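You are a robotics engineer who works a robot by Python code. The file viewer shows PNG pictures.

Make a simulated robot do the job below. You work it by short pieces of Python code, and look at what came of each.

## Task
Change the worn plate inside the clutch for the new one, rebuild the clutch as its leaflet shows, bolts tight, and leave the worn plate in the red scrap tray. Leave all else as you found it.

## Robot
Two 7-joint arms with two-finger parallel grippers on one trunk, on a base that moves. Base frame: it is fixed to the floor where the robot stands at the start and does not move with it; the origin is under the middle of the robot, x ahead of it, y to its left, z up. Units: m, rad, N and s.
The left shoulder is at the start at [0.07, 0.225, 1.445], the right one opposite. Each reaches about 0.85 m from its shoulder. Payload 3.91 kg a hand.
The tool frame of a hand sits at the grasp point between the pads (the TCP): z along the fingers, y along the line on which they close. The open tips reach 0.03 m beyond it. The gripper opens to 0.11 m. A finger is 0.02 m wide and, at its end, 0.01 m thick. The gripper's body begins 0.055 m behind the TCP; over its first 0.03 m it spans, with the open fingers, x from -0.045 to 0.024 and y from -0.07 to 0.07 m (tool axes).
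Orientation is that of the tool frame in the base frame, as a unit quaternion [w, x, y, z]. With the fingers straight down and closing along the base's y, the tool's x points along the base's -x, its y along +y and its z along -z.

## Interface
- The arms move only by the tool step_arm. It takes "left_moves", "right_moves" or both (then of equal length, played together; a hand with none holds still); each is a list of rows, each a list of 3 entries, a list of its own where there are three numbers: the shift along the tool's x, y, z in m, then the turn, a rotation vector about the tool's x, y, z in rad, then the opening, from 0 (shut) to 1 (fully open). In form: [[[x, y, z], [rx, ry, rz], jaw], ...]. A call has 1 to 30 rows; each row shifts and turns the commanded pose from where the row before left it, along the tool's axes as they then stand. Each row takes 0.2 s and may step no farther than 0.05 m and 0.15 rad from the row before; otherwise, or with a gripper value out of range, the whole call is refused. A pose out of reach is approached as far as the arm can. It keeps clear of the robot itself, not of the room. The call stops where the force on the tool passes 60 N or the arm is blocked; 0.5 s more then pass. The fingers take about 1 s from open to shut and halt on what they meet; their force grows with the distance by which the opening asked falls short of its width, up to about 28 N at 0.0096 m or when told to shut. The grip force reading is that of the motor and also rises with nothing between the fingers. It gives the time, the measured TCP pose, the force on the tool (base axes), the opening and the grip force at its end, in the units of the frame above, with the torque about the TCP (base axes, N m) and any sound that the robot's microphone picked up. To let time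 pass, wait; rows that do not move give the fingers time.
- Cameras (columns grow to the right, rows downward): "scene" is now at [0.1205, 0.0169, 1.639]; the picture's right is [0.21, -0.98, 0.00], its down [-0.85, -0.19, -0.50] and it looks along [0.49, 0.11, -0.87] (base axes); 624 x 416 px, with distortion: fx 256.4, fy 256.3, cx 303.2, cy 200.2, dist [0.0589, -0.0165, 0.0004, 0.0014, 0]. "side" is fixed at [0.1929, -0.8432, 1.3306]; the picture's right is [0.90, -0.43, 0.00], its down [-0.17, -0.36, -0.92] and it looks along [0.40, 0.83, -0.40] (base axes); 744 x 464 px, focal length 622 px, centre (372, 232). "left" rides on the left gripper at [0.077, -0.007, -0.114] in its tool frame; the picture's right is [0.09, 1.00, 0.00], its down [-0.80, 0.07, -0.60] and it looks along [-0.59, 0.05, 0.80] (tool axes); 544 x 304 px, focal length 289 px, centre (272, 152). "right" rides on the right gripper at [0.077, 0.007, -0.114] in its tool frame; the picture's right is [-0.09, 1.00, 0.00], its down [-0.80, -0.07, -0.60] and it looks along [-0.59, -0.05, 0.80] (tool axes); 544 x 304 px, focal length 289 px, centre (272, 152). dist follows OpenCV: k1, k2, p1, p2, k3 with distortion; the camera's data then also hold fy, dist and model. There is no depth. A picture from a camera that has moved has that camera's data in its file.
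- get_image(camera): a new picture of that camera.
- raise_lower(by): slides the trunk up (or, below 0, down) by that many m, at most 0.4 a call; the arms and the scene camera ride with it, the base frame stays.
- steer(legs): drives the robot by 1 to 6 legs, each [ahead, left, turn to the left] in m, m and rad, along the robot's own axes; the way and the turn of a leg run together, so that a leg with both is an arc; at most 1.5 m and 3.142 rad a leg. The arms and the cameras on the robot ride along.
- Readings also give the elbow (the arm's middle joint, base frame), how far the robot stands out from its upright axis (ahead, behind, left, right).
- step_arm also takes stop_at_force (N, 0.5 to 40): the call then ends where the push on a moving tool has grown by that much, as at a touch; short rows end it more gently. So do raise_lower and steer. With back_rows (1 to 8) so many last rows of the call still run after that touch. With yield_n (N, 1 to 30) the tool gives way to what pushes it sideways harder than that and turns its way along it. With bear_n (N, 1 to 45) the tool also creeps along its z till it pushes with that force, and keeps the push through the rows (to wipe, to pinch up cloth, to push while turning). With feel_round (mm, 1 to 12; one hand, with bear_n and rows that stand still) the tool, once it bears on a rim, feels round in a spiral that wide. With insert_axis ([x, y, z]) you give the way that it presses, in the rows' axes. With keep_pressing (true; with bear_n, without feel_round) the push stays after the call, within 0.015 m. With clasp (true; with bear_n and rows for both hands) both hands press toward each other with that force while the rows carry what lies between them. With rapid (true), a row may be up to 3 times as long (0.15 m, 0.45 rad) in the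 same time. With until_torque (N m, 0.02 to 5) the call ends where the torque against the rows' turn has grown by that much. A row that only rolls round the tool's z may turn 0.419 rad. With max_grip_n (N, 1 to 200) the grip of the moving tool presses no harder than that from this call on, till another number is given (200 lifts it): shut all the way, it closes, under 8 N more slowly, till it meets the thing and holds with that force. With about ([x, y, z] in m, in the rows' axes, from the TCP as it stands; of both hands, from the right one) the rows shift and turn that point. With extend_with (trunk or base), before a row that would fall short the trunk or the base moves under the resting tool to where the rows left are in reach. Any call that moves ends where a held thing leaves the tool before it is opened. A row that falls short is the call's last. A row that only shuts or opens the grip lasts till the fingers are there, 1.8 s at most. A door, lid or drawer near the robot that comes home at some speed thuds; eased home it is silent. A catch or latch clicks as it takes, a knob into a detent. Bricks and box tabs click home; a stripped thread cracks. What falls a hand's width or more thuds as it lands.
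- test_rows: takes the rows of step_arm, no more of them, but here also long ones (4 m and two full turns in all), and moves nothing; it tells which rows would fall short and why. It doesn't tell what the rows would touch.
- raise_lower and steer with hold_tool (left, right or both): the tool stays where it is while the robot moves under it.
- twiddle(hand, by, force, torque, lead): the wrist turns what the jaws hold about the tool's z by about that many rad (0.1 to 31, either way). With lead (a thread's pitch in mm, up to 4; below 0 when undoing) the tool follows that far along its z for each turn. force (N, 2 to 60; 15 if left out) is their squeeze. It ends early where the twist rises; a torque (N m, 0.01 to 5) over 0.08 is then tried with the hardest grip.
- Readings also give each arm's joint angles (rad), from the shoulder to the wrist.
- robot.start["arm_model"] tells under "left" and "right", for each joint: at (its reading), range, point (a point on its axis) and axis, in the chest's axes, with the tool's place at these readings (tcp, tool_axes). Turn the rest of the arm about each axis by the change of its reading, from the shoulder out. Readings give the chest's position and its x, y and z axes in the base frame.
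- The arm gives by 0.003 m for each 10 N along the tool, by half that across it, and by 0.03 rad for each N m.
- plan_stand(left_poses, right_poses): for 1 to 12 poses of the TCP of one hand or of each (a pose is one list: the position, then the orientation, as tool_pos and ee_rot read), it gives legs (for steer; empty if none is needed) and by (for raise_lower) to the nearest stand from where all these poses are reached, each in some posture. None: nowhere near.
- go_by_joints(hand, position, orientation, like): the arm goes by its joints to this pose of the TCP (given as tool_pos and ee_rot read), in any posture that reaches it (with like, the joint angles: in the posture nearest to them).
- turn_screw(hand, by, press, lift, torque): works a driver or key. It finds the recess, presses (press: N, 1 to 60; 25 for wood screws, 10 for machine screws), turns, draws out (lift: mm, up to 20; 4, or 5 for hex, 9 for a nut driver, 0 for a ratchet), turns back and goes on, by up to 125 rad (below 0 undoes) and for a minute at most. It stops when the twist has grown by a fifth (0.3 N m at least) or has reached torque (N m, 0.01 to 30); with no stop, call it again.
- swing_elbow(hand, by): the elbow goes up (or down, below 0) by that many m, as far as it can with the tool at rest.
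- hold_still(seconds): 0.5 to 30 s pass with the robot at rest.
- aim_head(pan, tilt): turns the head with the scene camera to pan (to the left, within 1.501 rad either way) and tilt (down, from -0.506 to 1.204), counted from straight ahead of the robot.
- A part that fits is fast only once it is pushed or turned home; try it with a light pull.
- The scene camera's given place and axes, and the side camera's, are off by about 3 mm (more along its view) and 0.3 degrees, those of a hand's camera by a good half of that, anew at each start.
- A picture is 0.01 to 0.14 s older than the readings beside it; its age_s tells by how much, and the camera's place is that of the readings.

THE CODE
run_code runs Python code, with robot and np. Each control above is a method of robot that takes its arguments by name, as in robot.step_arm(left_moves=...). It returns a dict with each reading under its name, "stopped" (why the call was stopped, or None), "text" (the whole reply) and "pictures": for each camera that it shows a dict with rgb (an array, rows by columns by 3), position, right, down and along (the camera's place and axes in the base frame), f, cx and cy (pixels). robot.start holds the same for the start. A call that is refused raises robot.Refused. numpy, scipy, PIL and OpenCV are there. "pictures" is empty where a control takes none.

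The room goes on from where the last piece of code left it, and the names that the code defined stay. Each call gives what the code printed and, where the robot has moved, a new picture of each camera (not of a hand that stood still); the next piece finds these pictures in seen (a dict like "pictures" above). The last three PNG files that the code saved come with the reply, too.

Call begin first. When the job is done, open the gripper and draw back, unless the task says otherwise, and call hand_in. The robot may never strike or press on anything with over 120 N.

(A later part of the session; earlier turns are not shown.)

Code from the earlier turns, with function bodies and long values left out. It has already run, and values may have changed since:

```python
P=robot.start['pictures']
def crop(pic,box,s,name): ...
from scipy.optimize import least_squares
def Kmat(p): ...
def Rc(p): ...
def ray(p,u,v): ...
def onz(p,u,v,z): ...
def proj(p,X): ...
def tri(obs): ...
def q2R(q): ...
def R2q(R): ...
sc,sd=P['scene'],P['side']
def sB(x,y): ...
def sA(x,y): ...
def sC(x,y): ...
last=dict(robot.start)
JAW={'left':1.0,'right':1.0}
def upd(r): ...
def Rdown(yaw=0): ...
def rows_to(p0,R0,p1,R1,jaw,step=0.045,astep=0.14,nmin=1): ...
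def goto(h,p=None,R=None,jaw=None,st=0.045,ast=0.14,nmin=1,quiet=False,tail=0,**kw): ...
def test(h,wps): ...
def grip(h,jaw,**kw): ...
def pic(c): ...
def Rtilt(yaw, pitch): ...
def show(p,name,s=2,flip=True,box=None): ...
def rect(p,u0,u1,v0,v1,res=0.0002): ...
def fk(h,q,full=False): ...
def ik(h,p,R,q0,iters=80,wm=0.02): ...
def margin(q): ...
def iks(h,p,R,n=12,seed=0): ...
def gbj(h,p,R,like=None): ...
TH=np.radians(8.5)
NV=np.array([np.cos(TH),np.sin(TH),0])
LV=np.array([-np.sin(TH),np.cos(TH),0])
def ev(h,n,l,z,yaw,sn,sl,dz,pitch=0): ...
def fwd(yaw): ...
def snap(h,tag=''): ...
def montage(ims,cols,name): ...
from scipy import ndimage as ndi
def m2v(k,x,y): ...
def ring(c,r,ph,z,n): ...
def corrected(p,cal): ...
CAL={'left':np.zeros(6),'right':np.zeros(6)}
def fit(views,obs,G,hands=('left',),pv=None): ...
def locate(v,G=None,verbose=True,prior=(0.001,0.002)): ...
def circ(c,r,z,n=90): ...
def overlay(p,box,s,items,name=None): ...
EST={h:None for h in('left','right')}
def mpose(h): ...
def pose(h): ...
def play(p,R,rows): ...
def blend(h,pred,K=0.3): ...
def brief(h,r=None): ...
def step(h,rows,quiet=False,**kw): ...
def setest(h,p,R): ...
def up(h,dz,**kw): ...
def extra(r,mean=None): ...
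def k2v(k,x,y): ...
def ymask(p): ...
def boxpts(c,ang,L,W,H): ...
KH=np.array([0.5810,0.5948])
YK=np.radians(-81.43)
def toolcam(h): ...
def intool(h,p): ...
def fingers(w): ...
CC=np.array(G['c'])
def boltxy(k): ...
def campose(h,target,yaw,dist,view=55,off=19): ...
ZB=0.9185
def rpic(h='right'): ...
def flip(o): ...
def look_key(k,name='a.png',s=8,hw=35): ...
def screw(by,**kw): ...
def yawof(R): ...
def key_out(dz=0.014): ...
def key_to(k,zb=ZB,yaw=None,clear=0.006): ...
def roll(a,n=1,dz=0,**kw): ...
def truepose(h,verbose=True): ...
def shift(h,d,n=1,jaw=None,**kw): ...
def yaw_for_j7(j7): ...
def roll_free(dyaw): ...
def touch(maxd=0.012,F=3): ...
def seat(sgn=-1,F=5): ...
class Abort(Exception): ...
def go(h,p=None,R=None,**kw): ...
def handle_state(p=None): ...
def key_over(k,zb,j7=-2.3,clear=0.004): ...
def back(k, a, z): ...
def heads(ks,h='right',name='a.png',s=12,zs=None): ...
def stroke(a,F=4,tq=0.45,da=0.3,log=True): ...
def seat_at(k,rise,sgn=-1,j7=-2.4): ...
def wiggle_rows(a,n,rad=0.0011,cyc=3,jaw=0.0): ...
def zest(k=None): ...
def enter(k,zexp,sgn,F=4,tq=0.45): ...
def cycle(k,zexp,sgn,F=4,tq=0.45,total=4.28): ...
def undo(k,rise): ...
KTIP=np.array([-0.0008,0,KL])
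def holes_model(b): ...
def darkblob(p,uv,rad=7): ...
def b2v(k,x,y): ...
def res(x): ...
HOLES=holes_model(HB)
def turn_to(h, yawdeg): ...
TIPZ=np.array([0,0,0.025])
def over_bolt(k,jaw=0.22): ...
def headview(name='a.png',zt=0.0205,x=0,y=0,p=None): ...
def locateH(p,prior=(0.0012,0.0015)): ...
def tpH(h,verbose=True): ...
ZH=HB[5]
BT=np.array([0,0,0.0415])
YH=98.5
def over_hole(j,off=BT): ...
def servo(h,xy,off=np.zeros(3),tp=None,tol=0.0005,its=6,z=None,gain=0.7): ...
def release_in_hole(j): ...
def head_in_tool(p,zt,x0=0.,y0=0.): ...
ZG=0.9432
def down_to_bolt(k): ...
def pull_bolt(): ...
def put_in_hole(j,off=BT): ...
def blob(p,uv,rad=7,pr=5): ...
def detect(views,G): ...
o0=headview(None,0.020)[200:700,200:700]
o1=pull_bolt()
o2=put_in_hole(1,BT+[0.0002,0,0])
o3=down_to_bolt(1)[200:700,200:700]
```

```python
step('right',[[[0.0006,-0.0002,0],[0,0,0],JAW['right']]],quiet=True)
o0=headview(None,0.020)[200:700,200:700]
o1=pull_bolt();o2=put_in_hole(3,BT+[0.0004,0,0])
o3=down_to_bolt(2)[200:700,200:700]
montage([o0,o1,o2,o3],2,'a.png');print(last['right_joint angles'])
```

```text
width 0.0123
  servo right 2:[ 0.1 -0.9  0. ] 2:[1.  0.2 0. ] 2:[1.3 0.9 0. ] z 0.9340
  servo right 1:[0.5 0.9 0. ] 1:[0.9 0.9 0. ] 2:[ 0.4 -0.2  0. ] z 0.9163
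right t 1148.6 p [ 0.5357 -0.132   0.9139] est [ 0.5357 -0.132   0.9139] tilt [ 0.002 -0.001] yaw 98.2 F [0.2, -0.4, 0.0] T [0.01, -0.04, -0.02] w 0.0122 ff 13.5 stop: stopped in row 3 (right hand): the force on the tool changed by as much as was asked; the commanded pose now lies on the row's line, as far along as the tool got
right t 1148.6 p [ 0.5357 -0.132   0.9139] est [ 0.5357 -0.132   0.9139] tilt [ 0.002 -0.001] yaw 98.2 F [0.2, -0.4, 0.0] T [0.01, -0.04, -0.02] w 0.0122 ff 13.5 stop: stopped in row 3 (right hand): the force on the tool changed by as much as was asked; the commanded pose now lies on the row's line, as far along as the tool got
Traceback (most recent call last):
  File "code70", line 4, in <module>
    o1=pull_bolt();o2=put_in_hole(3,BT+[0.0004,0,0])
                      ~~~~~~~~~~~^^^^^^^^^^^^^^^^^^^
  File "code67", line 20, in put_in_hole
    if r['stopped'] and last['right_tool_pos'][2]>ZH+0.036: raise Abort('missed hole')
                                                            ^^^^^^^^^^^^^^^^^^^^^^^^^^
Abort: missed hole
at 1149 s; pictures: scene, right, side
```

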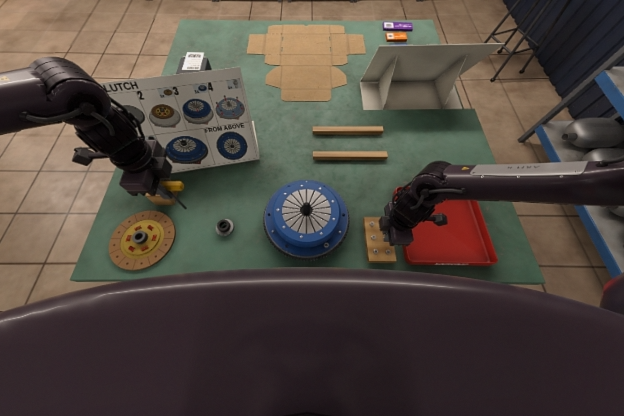

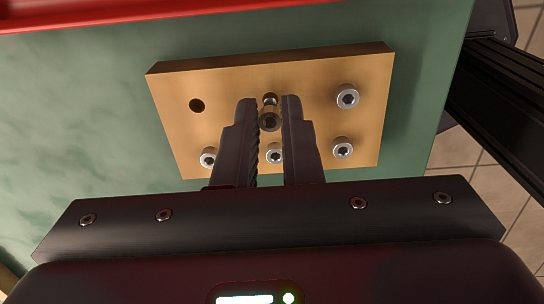

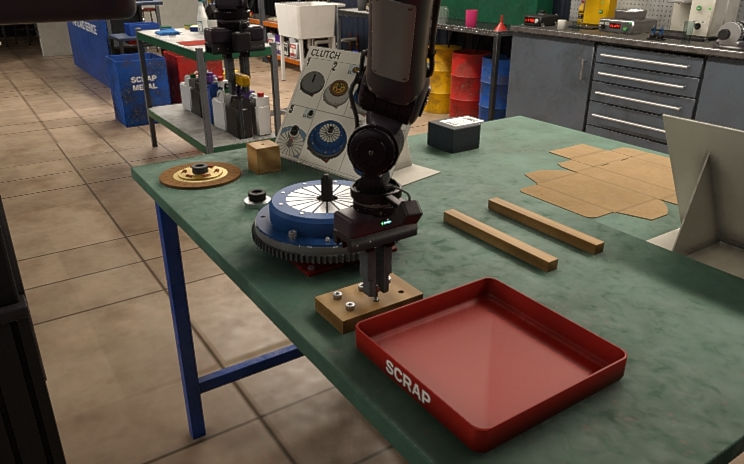

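```python
t,R,n,w=tpH('right');print(t+R@BT,HOLES[3])
oa=overlay(w,(235,75,305,145),10,[circ(HOLES[3],.0048,ZH,24),circ(HOLES[5],.0048,ZH,24)])
ob_=overlay(intool('right',w),(235,75,305,145),10,[circ([0,0],.0065,.02,30),circ([0,0],.004,.0415,20)])
montage([oa,ob_],2,'a.png')
crop(pic('side'),(350,270,410,320),14,'b.png')
```

```text
trueH 2 [ 0.5343 -0.13    0.9128] [-0.0001  0.0014]
[ 0.5343 -0.1299  0.8713] [ 0.5339 -0.1321  0.8711]
at 1149 s; pictures: a.png, b.png
```

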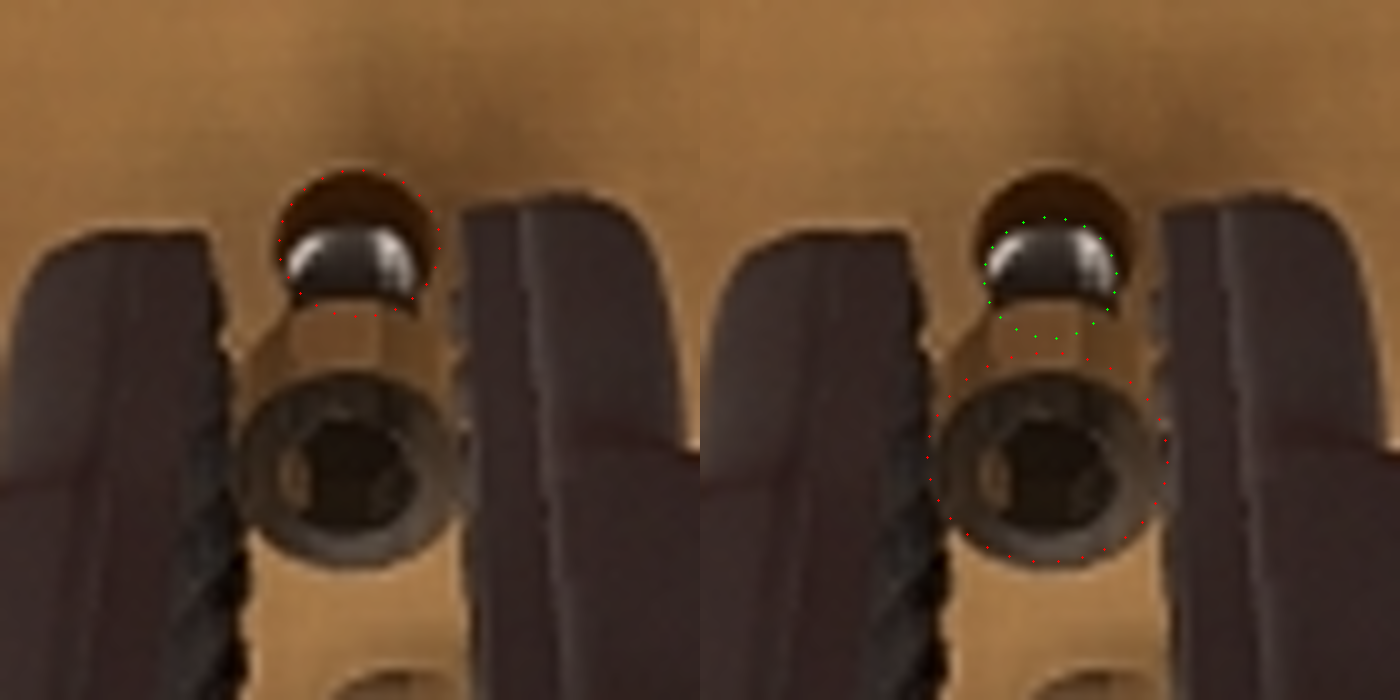

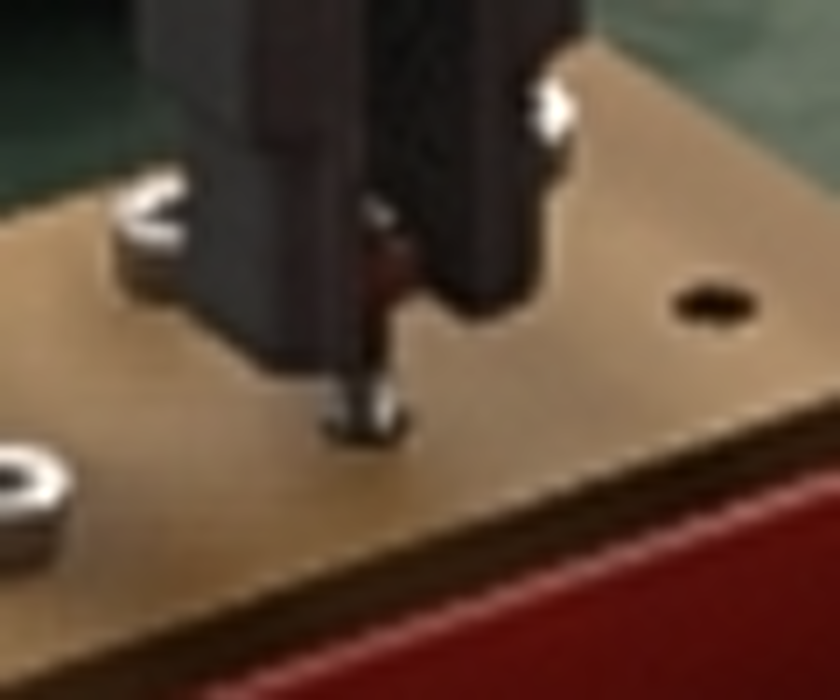

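```python
step('right',[[[0,0,-0.001],[0,0,0],0.0],[[0.0026,0.0002,0],[0,0,0],0.0]],quiet=True)
t,R,n,w=tpH('right');print(t+R@(BT+[-0.0005,0,0]),HOLES[3])
oa=overlay(w,(235,75,305,145),10,[circ(HOLES[3],.0048,ZH,24),circ(HOLES[5],.0048,ZH,24)])
setest('right',t,pose('right')[1])
r=up('right',ZH+0.0315-pose('right')[0][2],st=0.002,stop_at_force=2.5)
t,R,n,w=tpH('right')
ob_=overlay(w,(235,75,305,145),10,[circ(HOLES[3],.0048,ZH,24),circ(HOLES[5],.0048,ZH,24)])
montage([oa,ob_],2,'a.png')
```

```text
trueH 1 [ 0.5335 -0.1344  0.9157] [-0.0011 -0.0019]
[ 0.5334 -0.134   0.8742] [ 0.5339 -0.1321  0.8711]
right t 1151.0 p [ 0.5347 -0.1346  0.9008] est [ 0.5339 -0.1345  0.9021] tilt [ 0.002 -0.001] yaw 98.3 F [0.2, 0.1, -0.3] T [0.01, -0.02, 0.01] w 0.0122 ff 13.3 stop: None
  trueH 1 [ 0.5341 -0.1337  0.902 ] [-0.0015 -0.0001]
at 1151 s; pictures: scene, right, side, a.png
```

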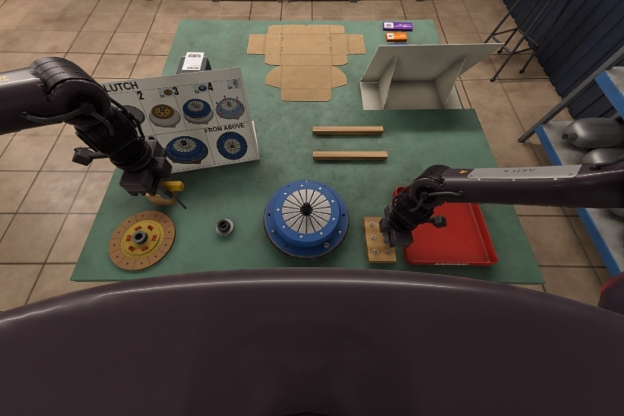

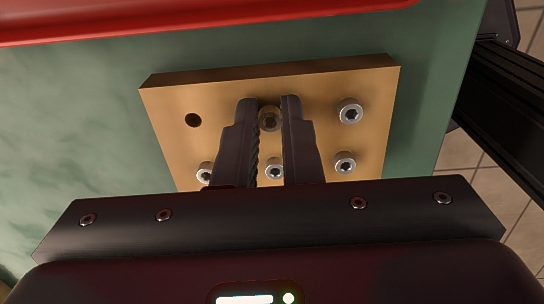

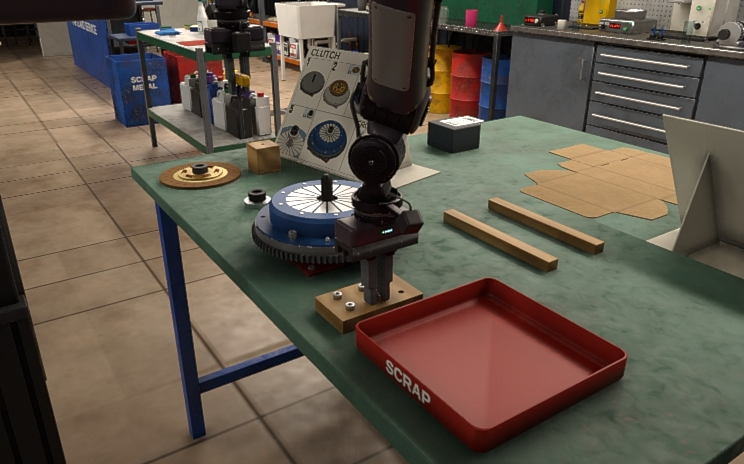

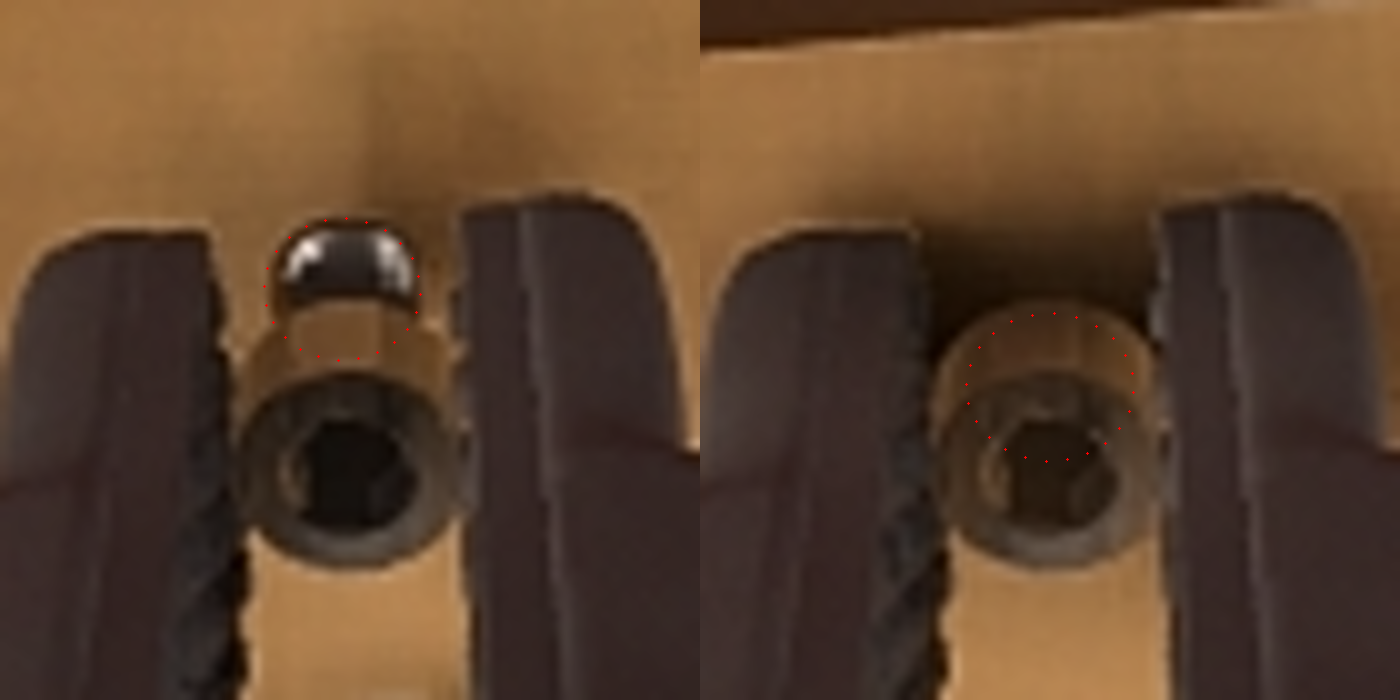

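```python
release_in_hole(3)
o3=down_to_bolt(2)[200:700,200:700]
o1=pull_bolt()
def hover_hole(j,off):
    h='right';p,R=pose(h)
    go(h,[p[0],p[1],1.035],Rdown(yawof(R)));
    go(h,np.r_[HOLES[j][:2],1.035],Rdown(yawof(R)));turn_to(h,YH);R=Rdown(np.radians(YH))
    go(h,np.r_[HOLES[j][:2],0.96],R);go(h,np.r_[HOLES[j][:2],ZH+off[2]+0.022],R)
    w=servo(h,HOLES[j][:2],off,tpH,its=4)
    up(h,ZH+off[2]+0.003-pose(h)[0][2],st=0.006,quiet=True)
hover_hole(5,BT)
def tipview(zhole,name=None):
    p=rpic();dz=pose('right')[0][2]-zhole
    return overlay(intool('right',p),(235,75,305,145),10,[circ([0,0],.0065,.02,30),circ([0,0],.004,.0415,20),circ([0,0],.0048,dz,30)],name)
montage([o3,o1,tipview(ZH)],3,'a.png');print(pose('right')[0],last['right_tool_pos'])
```

```text
servo right 3:[-0.4  0.4  0. ] z 0.9616
  servo right 3:[-0.8  0.6  0.4] 3:[ 0.1  0.7 -0.6] 3:[ 0.4  0.3 -0.6] z 0.9438
  width 0.0125
  servo right 1:[-0.1 -0.9  0. ] 0:[-1.2  0.7  0. ] z 0.9342
[ 0.5787 -0.1261  0.9157] [0.5778, -0.1269, 0.916]
at 1175 s; pictures: scene, right, side
```

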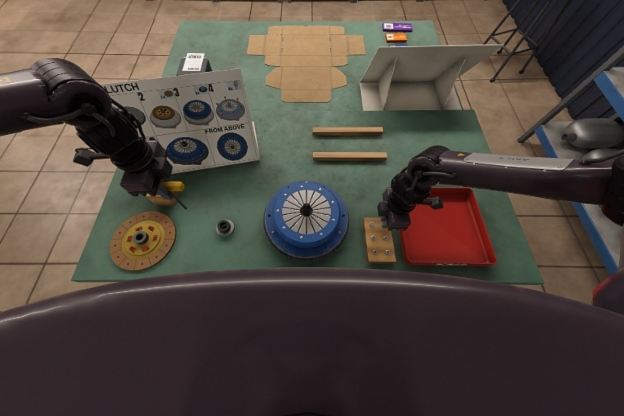

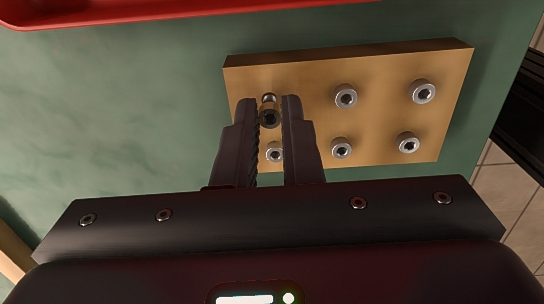

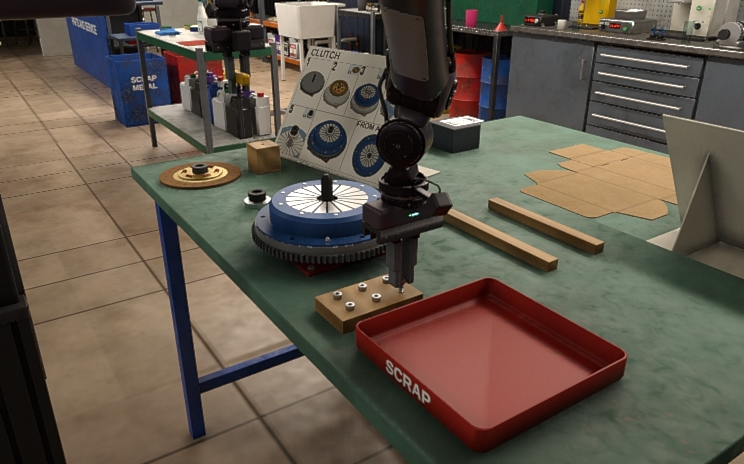

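```python
montage([o1,tipview(ZH)],2,'a.png')
```

```text
at 1175 s; pictures: a.png
```

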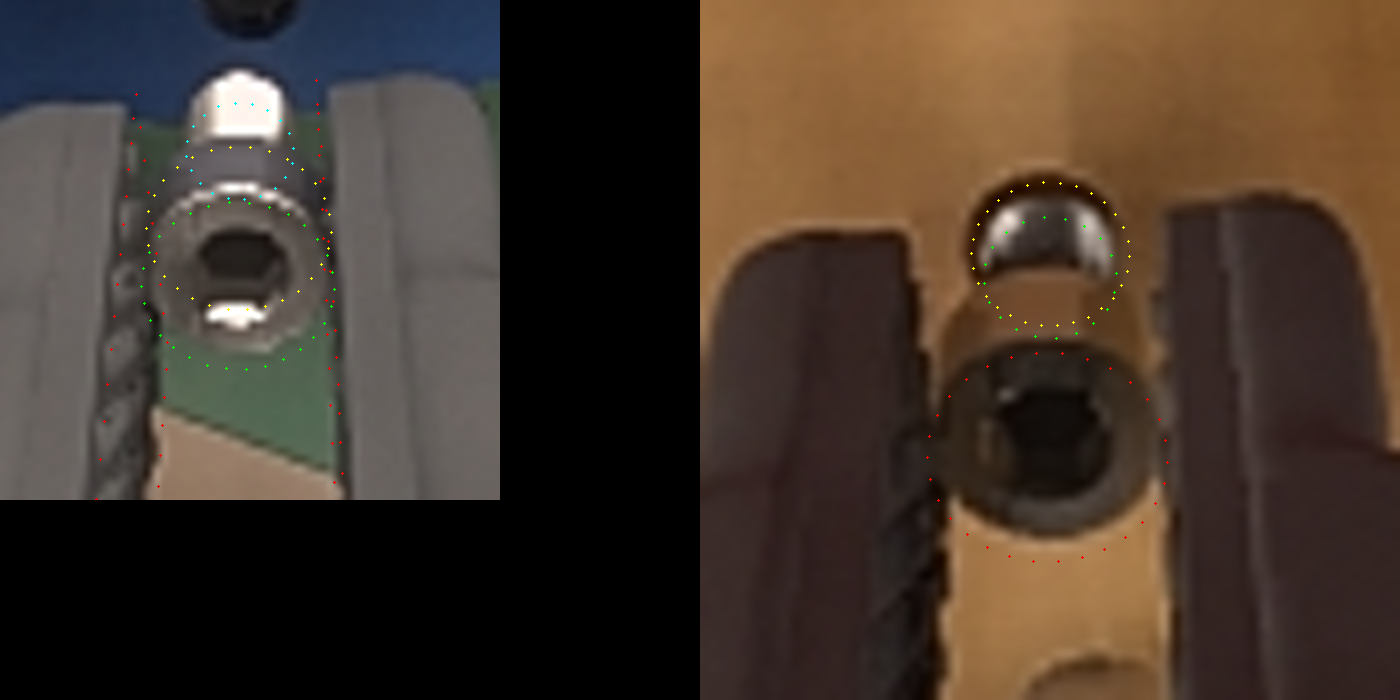

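```python
step('right',[[[-0.0004,-0.0002,0],[0,0,0],0.0]],quiet=True)
r=up('right',ZH+0.032-pose('right')[0][2],st=0.002,stop_at_force=2.5)
tipview(ZH,'a.png')
if not r['stopped']:
    release_in_hole(5);up('right',0.09,quiet=True)
```

```text
right t 1177.3 p [ 0.5785 -0.1251  0.9037] est [ 0.579  -0.1251  0.9033] tilt [-0.003  0.003] yaw 98.8 F [0.3, 0.5, 0.4] T [-0.02, 0.0, 0.01] w 0.0124 ff 13.1 stop: None
at 1180 s; pictures: scene, right, side, a.png
```

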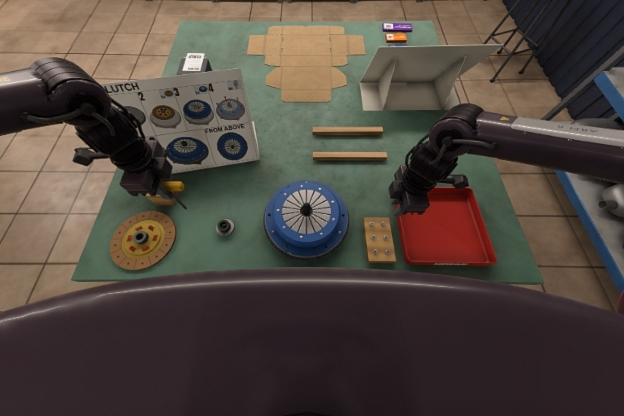

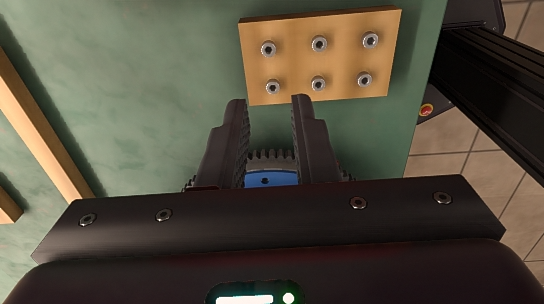

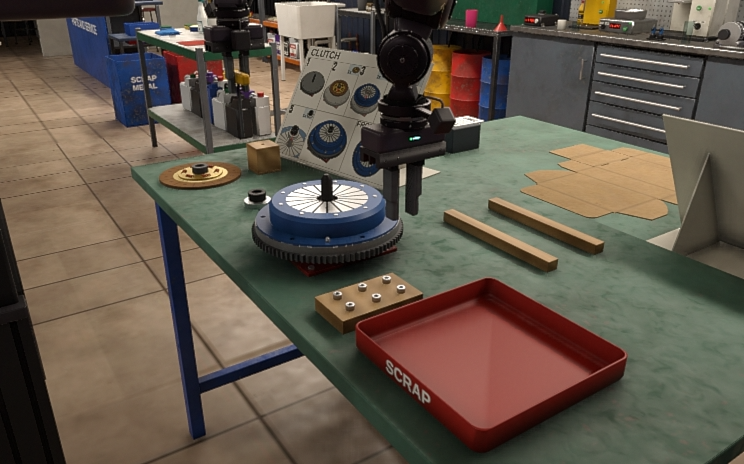

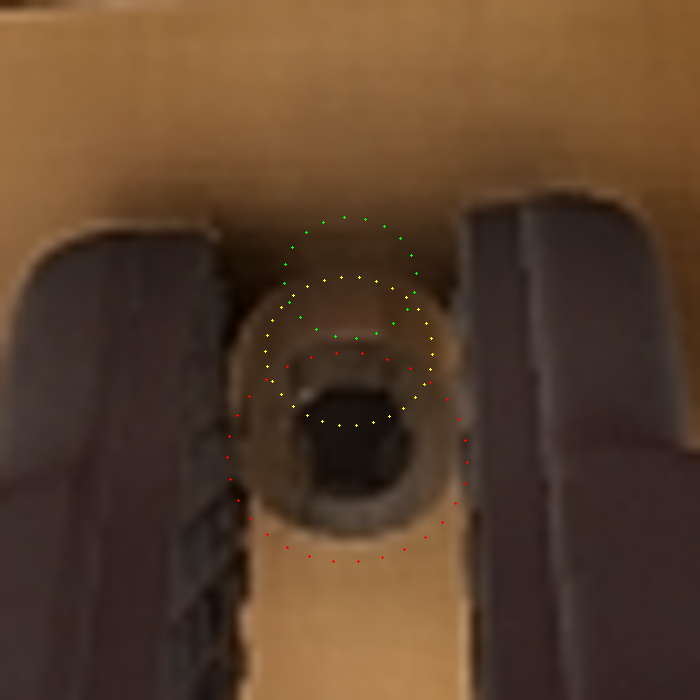

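```python
EST['left']=mpose('left')
go('left',[KH[0],KH[1],1.09],Rdown(YK))
go('left',[0.5803,0.5943,1.043],Rdown(YK),st=0.012,stop_at_force=3)
def sq(c,ang,half,z):
    a=np.array([np.cos(ang),np.sin(ang),0]);b=np.array([-np.sin(ang),np.cos(ang),0]);c=np.r_[c[:2],z]
    return np.array([c+i*half*a+j*half*b for i,j in((1,1),(1,-1),(-1,-1),(-1,1))])
def kb_view(name='a.png'):
    p=rpic('left');t,R=pose('left');q=intool('left',p)
    cs=(sq(KH,TH,0.03,0.911)-t)@R
    overlay(q,(210,0,340,110),9,[cs],name);return p,q
p,q=kb_view();brief('left')
crop(pic('side'),(235,100,295,180),10,'b.png')
```

```text
left t 1184.4 p [0.5825 0.5948 1.0396] est [0.581  0.5945 1.042 ] tilt [0.003 0.   ] yaw -81.2 F [0.3, -0.2, -0.4] T [-0.03, -0.01, 0.04] w 0.0175 ff 28.6 stop: None
at 1184 s; pictures: scene, left, side, a.png, b.png
```

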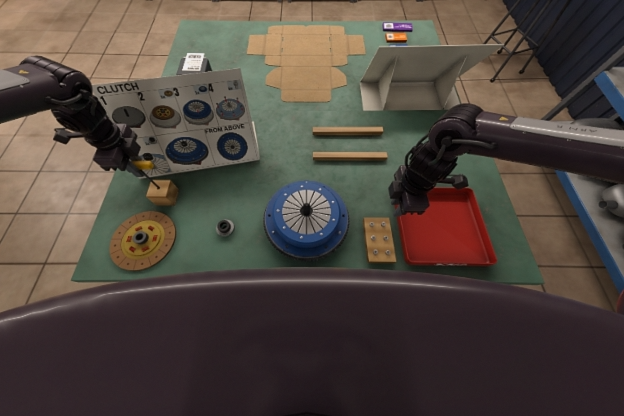

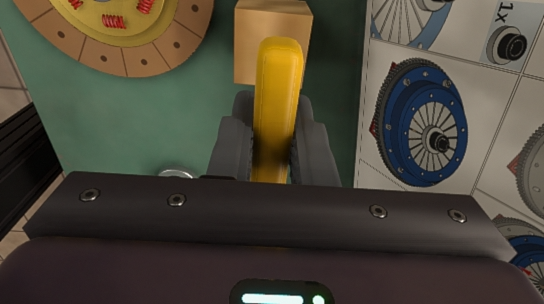

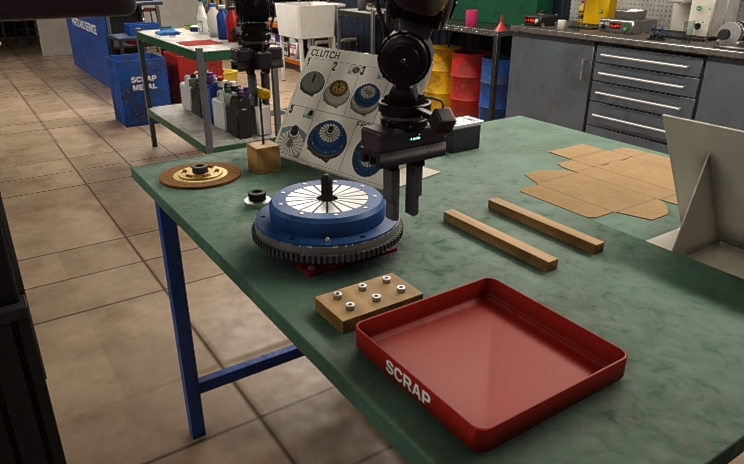

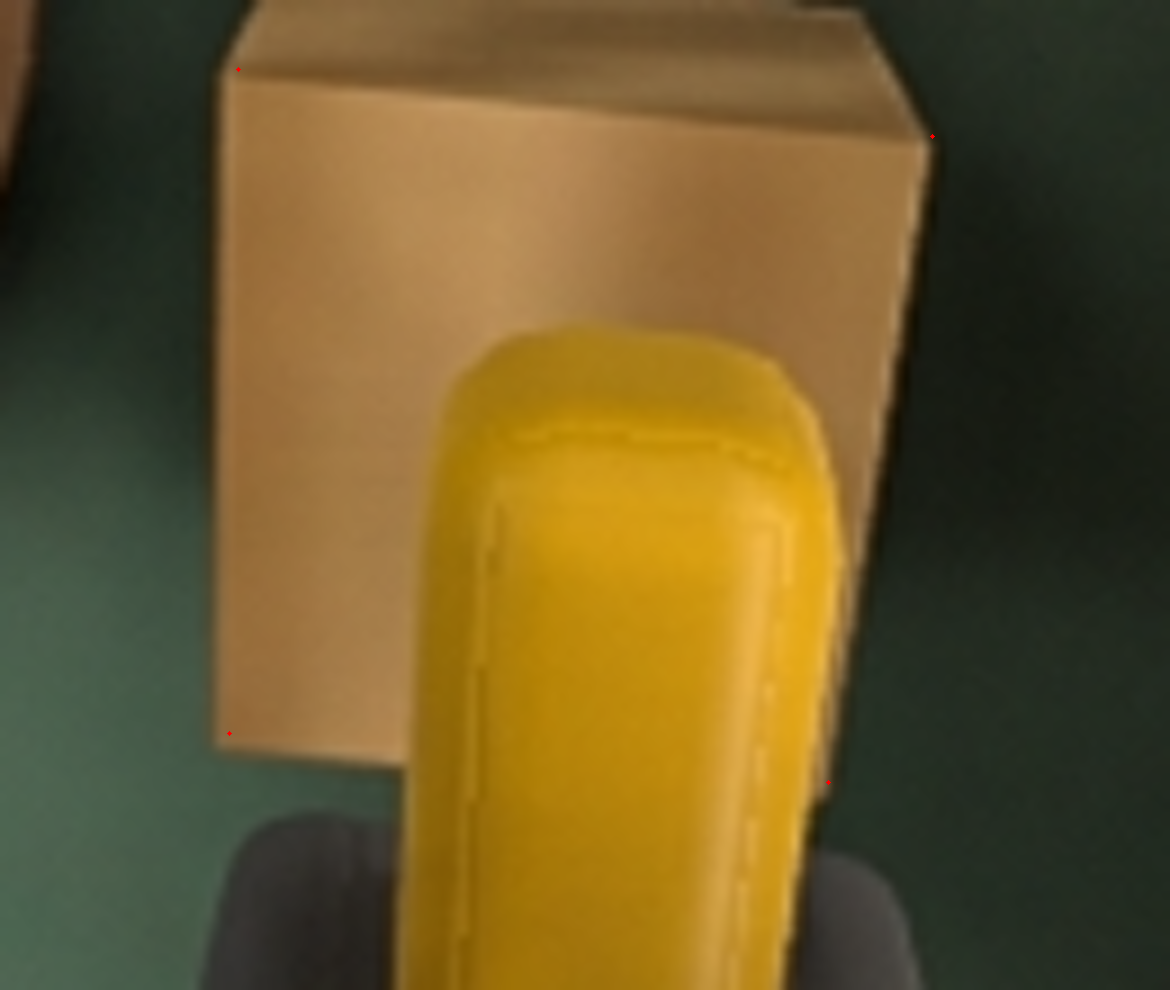

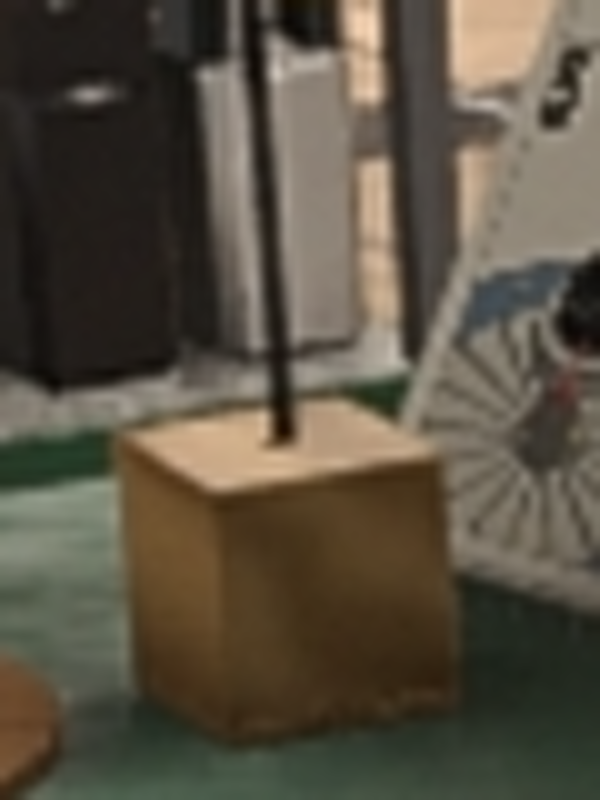

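```python
def kb_solve(q,pts):
    t,R=pose('left');uv=(np.array(pts,float)+.5)/9-.5+[210,0]
    def res(x):
        cs=(sq(KH+x[:2],TH+x[3],0.03,0.911+x[2])-t)@R;pr=proj(q,cs)
        return np.r_[np.ravel([(pr[np.linalg.norm(pr-u,axis=1).argmin()]-u)/0.3 for u in uv]),x[2]/0.001]
    s=least_squares(res,np.zeros(4),x_scale=1e-3);print(s.x*1000,s.fun.round(1))
    return KH+s.x[:2]-(t+R@KTIP)[:2]
e=kb_solve(q,[(222,74),(930,145),(217,746),(826,796)]);print(e)
shift('left',np.r_[e,0],quiet=True)
r=up('left',-0.016,st=0.002,stop_at_force=2.5)
if not r['stopped']:
    r=up('left',0.9835-pose('left')[0][2],st=0.005,stop_at_force=4)
```

```text
[-0.7022 -0.249   2.8265 -0.2362] [ 1.5  0.7 -1.1 -0.4  0.6 -0.5 -1.  -0.4  2.8]
[-0.001   0.0009]
left t 1187.6 p [0.5815 0.5945 1.0258] est [0.5808 0.5948 1.0257] tilt [0.003 0.003] yaw -81.2 F [-0.9, 0.0, -0.9] T [0.08, 0.03, 0.01] w 0.0175 ff 27.7 stop: None
left t 1189.8 p [0.5806 0.5949 0.9818] est [0.5807 0.5948 0.983 ] tilt [0.003 0.003] yaw -81.3 F [-0.1, 0.4, 0.1] T [0.08, 0.03, 0.05] w 0.0175 ff 28.1 stop: None
at 1190 s; pictures: scene, left, side
```

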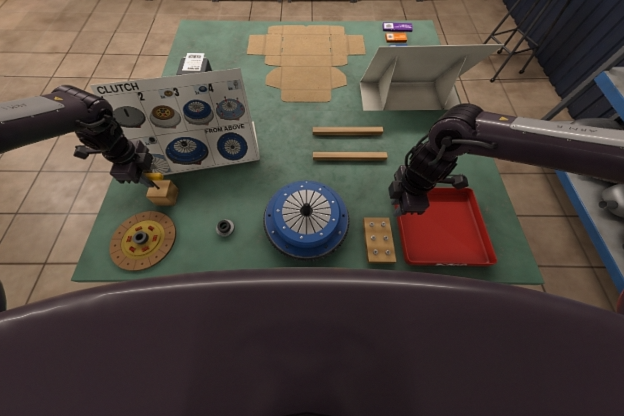

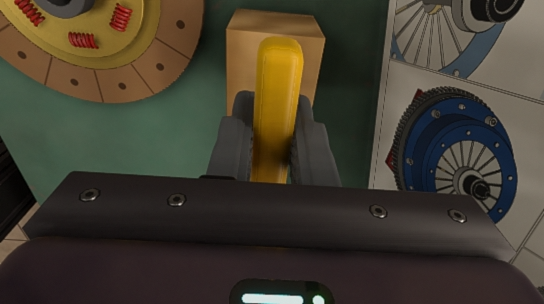

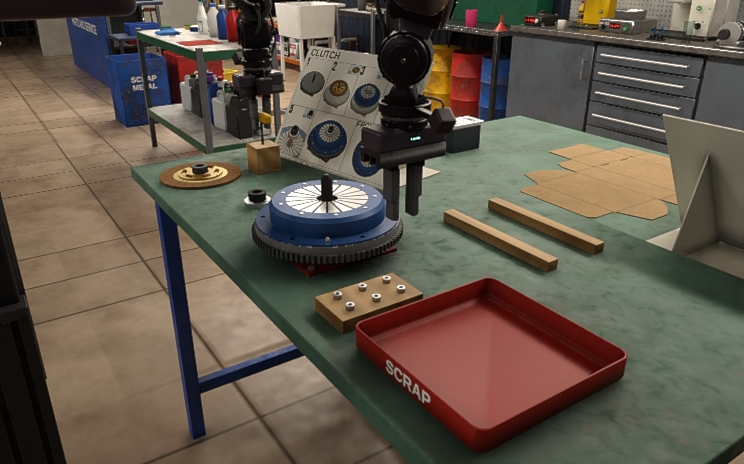

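```python
up('left',-0.001,quiet=True)
grip('left',0.36,quiet=True)
up('left',0.10,st=0.025,quiet=True)
go('left',np.r_[CC+0.2*LV[:2],1.06],Rdown(YK),jaw=0.64)
go('right',np.r_[CC-0.2*LV[:2],1.06],Rdown(np.radians(98.5)),jaw=0.64)
r=upd(robot.raise_lower(by=-0.08));print(r['text']);EST['left']=mpose('left');EST['right']=mpose('right')
s1=pic('scene');sd1=pic('side')
crop(s1,(290,90,410,170),8,'a.png');crop(sd1,(430,185,620,280),6,'b.png')
for nm,X in[('foot R',onz(P['scene'],407,296,0.0)),('leg top R',onz(P['scene'],470,270,0.8))]: print(nm,X,X@NV,X@LV)
```

```text
time: 1197.8
left_tool_pos: [0.5284, 0.3155, 0.9813]
left_ee_rot: [0.001, 0.655, 0.756, -0.002]
left_force: [0.1, 0.1, 0.0]
left_ft_torque: [0.01, 0.0, -0.01]
left_gripper_width: 0.0704
left_finger_force: 0.0
left_joint angles: [1.595, 0.77, -2.009, 1.854, -1.155, -0.096, 1.052]
left_elbow: [0.3618, 0.5205, 1.3608]
right_tool_pos: [0.5873, -0.0815, 0.9809]
right_ee_rot: [-0.001, 0.756, -0.654, 0.002]
right_force: [-0.3, -0.1, -0.1]
right_ft_torque: [0.01, -0.03, 0.01]
right_gripper_width: 0.0703
right_finger_force: 0.0
right_joint angles: [1.442, 0.852, -1.81, 1.845, -1.265, -0.178, 0.983]
right_elbow: [0.4741, -0.33, 1.3352]
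trunk travel left (down, up): [-0.862, 0.077]
robot x, y, heading: [0.1327, 0.0591, 0.151]
stands out: [0.499, 0.265, 0.497, 0.511]
chest position: [0.1365, 0.061, 1.3658]
chest axes: [[0.9887, 0.1498, -0.0041], [-0.1498, 0.9887, 0.0001], [0.004, 0.0005, 1.0]]
head pan, tilt: [-0.002, 1.1]
foot R [ 0.5266 -0.5308  0.    ] 0.4423238132847 -0.6028436021819138
leg top R [ 0.4541 -0.4552  0.8   ] 0.38185901020446034 -0.517364338690458
at 1198 s; pictures: scene, right, left, side, a.png, b.png
```

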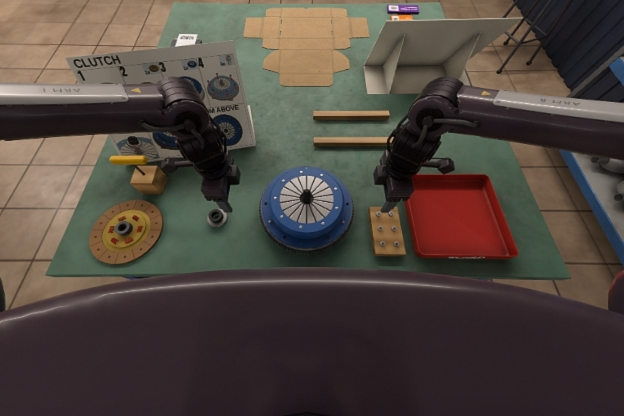

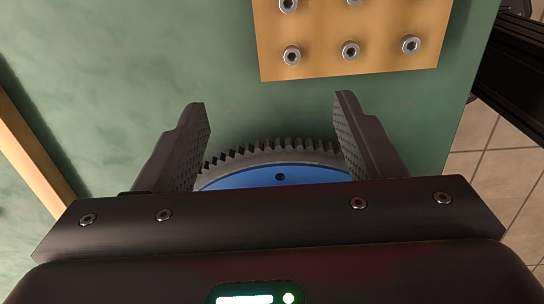

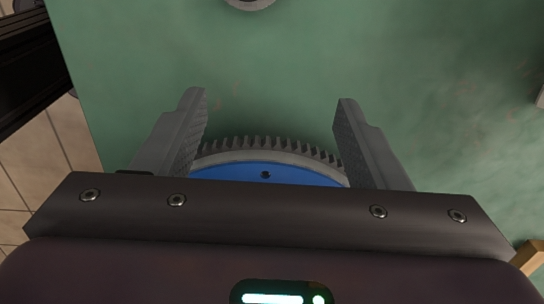

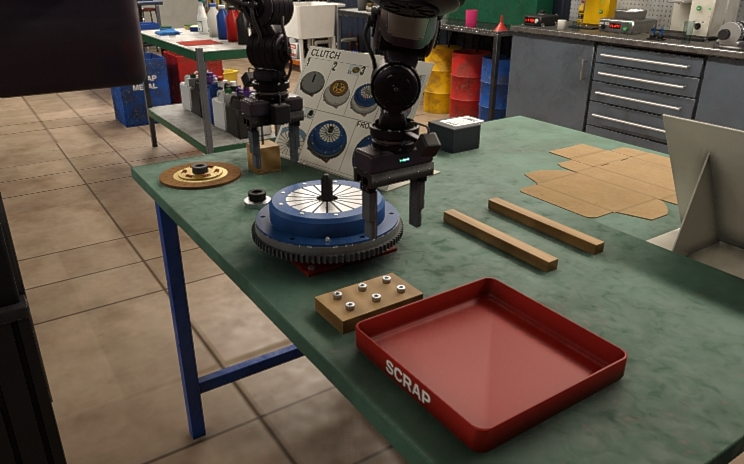

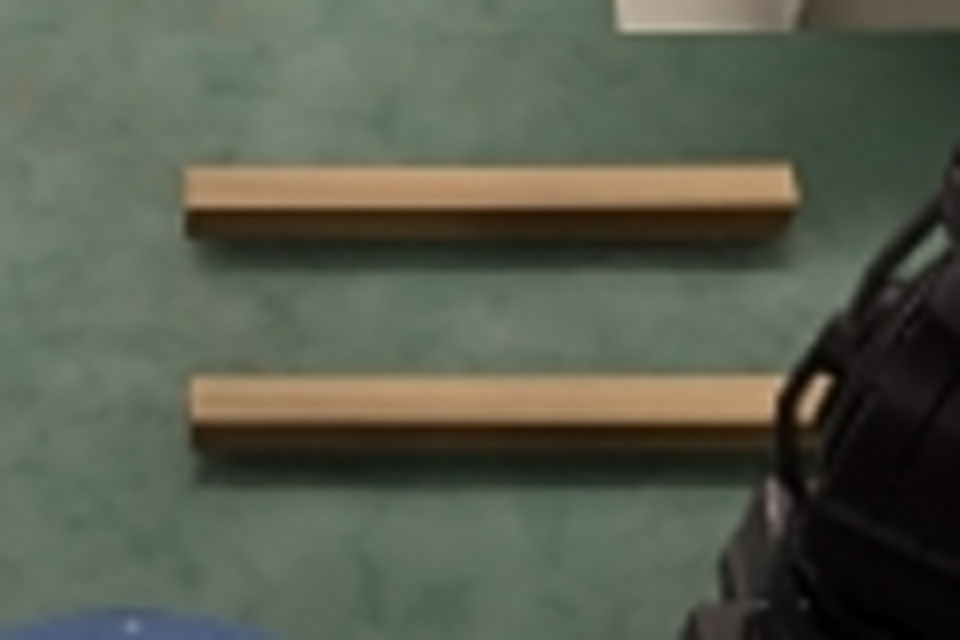

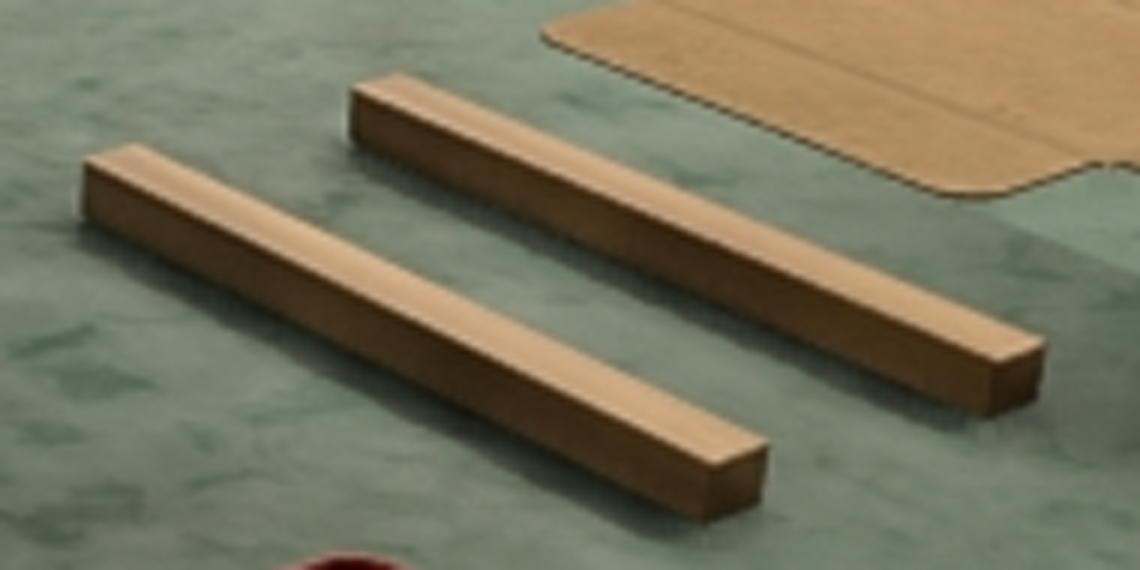

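```python
pts=[(HOLES[0],sB(535,691)),(HOLES[1],sB(599,745)),(HOLES[2],sB(664,651)),(HOLES[3],sB(731,701)),(HOLES[4],sB(786,611)),(HOLES[5],sB(855,659)),
 (np.r_[boltxy(1),ZB],sB(163,263)),(np.r_[boltxy(2),ZB],sB(312,374)),(np.r_[boltxy(3),ZB],sB(663,362)),(np.r_[boltxy(4),ZB],sB(808,246)),(np.r_[KH,0.912],(210+263.5/5-.5,720.5/5-.5))]
def res(d):
    w=corrected(sd,d);return np.r_[np.ravel([(proj(w,X)-np.array(u))/0.4 for X,u in pts]),d/np.array([.003,.003,.005,.005,.005,.005])]
s=least_squares(res,np.zeros(6),x_scale=1e-3);CAL['side']=s.x;SD=corrected(sd,s.x);print(s.x*1000,s.fun.round(1))
def s6(x,y): return (430+(x+.5)/6-.5,185+(y+.5)/6-.5)
Q=[]
for xy in[(85,162),(137,143),(711,464),(768,443),(351,89),(398,72),(994,361),(1046,342)]:
    X=onz(SD,*s6(*xy),0.870);Q.append(X);print(X,X@NV,X@LV)
print('foot',onz(SD,*s6(705,522),0.85))
PR=np.mean(Q,0);print(PR,PR@NV,PR@LV)
print('shaft tip',[ (z,proj(SD,np.r_[CC,z])) for z in(0.983,0.987)],sB(481,72))
print('chest bottom',onz(SD,140,85,1.17),onz(SD,140,85,1.2))
print('tray',[onz(SD,*uv,0.881) for uv in[(476,432),(358,322),(490,279),(626,355)]])
```

```text
[-4.006  -0.4868 -2.7098 -5.777  -1.1021  2.0952] [-0.1  1.7  0.5  1.  -0.6  0.5 -0.4  0.5 -0.7  0.3 -0.5  0.2  0.6 -1.1  1.  -2.1  0.5 -1.6 -0.4 -1.9  0.2  2.5 -1.3 -0.2 -0.5 -1.2 -0.2  0.4]
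[0.8056 0.1203 0.87  ] 0.8145652613036745 -8.368976249916372e-05
[0.83   0.1271 0.87  ] 0.839652080604858 0.0030274816091113927
[ 0.8441 -0.1428  0.87  ] 0.8137252169804527 -0.2659688229151339
[ 0.8669 -0.1395  0.87  ] 0.8367498164752821 -0.26606364201276506
[0.9231 0.1374 0.87  ] 0.9332468118990824 -0.0005806033525436966
[0.9474 0.1439 0.87  ] 0.9582949843953096 0.0022388322862119813
[ 0.962  -0.1262  0.87  ] 0.9327507115744408 -0.2670166929948189
[ 0.9852 -0.1229  0.87  ] 0.9562002418134009 -0.2671898403994216
foot [ 0.8473 -0.1399  0.85  ]
[ 0.8955 -0.0003  0.87  ] 0.8856481406308128 -0.13270462219273238
shaft tip [(0.983, array([325.983 , 175.3734])), (0.987, array([325.908 , 173.1776]))] (325.8, 174.0)
chest bottom [0.2734 0.0705 1.17  ] [ 0.2576 -0.0986  1.2   ]
tray [array([ 0.5021, -0.435 ,  0.881 ]), array([ 0.4796, -0.1896,  0.881 ]), array([ 0.7107, -0.1665,  0.881 ]), array([ 0.7457, -0.4021,  0.881 ])]
at 1198 s; pictures: none, as the robot has not moved
```

```python
TIL=0.03
RL=Rtilt(np.radians(-81.5),TIL);RR=Rtilt(np.radians(98.5),TIL)
def clasp_pts(c,d,z): return np.r_[c[:2]+d*LV[:2],z],np.r_[c[:2]-d*LV[:2],z]
a,b=clasp_pts(CC,0.111,0.99)
go('left',a,RL);go('right',b,RR)
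wl=servo('left',a[:2],tol=0.0008,its=3);wr=servo('right',b[:2],tol=0.0008,its=3)
a,b=clasp_pts(CC,0.111,0.9435)
go('left',a,RL,st=0.01,stop_at_force=4,quiet=False);go('right',b,RR,st=0.01,stop_at_force=4,quiet=False)
print(last['left_joint angles'],last['right_joint angles'])
ims=[]
for h in('left','right'):
    t,R=pose(h);q=intool(h,rpic(h))
    ims.append(overlay(q,(130,40,420,200),4.5,[(circ(CC,.101,.9105,300)-t)@R,(circ(CC,.101,.934,300)-t)@R,(circ(CC,.126,.9105,300)-t)@R,fingers(last[h+'_gripper_width'])]))
montage(ims,1,'a.png')
```

```text
servo left 1:[1.2 0.8 0. ] 1:[-0.2  0.7  0. ] z 0.9913
  servo right 2:[-1.2 -1.8  0. ] 2:[0.3 0.1 0. ] z 0.9897
left t 1205.4 p [0.5449 0.2257 0.9445] est [0.5433 0.2261 0.9438] tilt [ 0.007 -0.032] yaw -81.6 F [0.7, 0.6, 0.4] T [0.0, -0.01, -0.03] w 0.0704 ff 0.1 stop: None
right t 1207.6 p [0.575  0.0073 0.9452] est [0.5753 0.0069 0.944 ] tilt [-0.009  0.029] yaw 98.8 F [-0.1, 0.6, -0.5] T [-0.01, 0.02, -0.01] w 0.0703 ff 0.1 stop: None
[1.485, 0.504, -1.984, 1.717, -1.094, -0.133, 1.192] [1.408, 0.578, -1.878, 1.723, -1.171, -0.18, 1.122]
at 1208 s; pictures: scene, right, left, side, a.png
```

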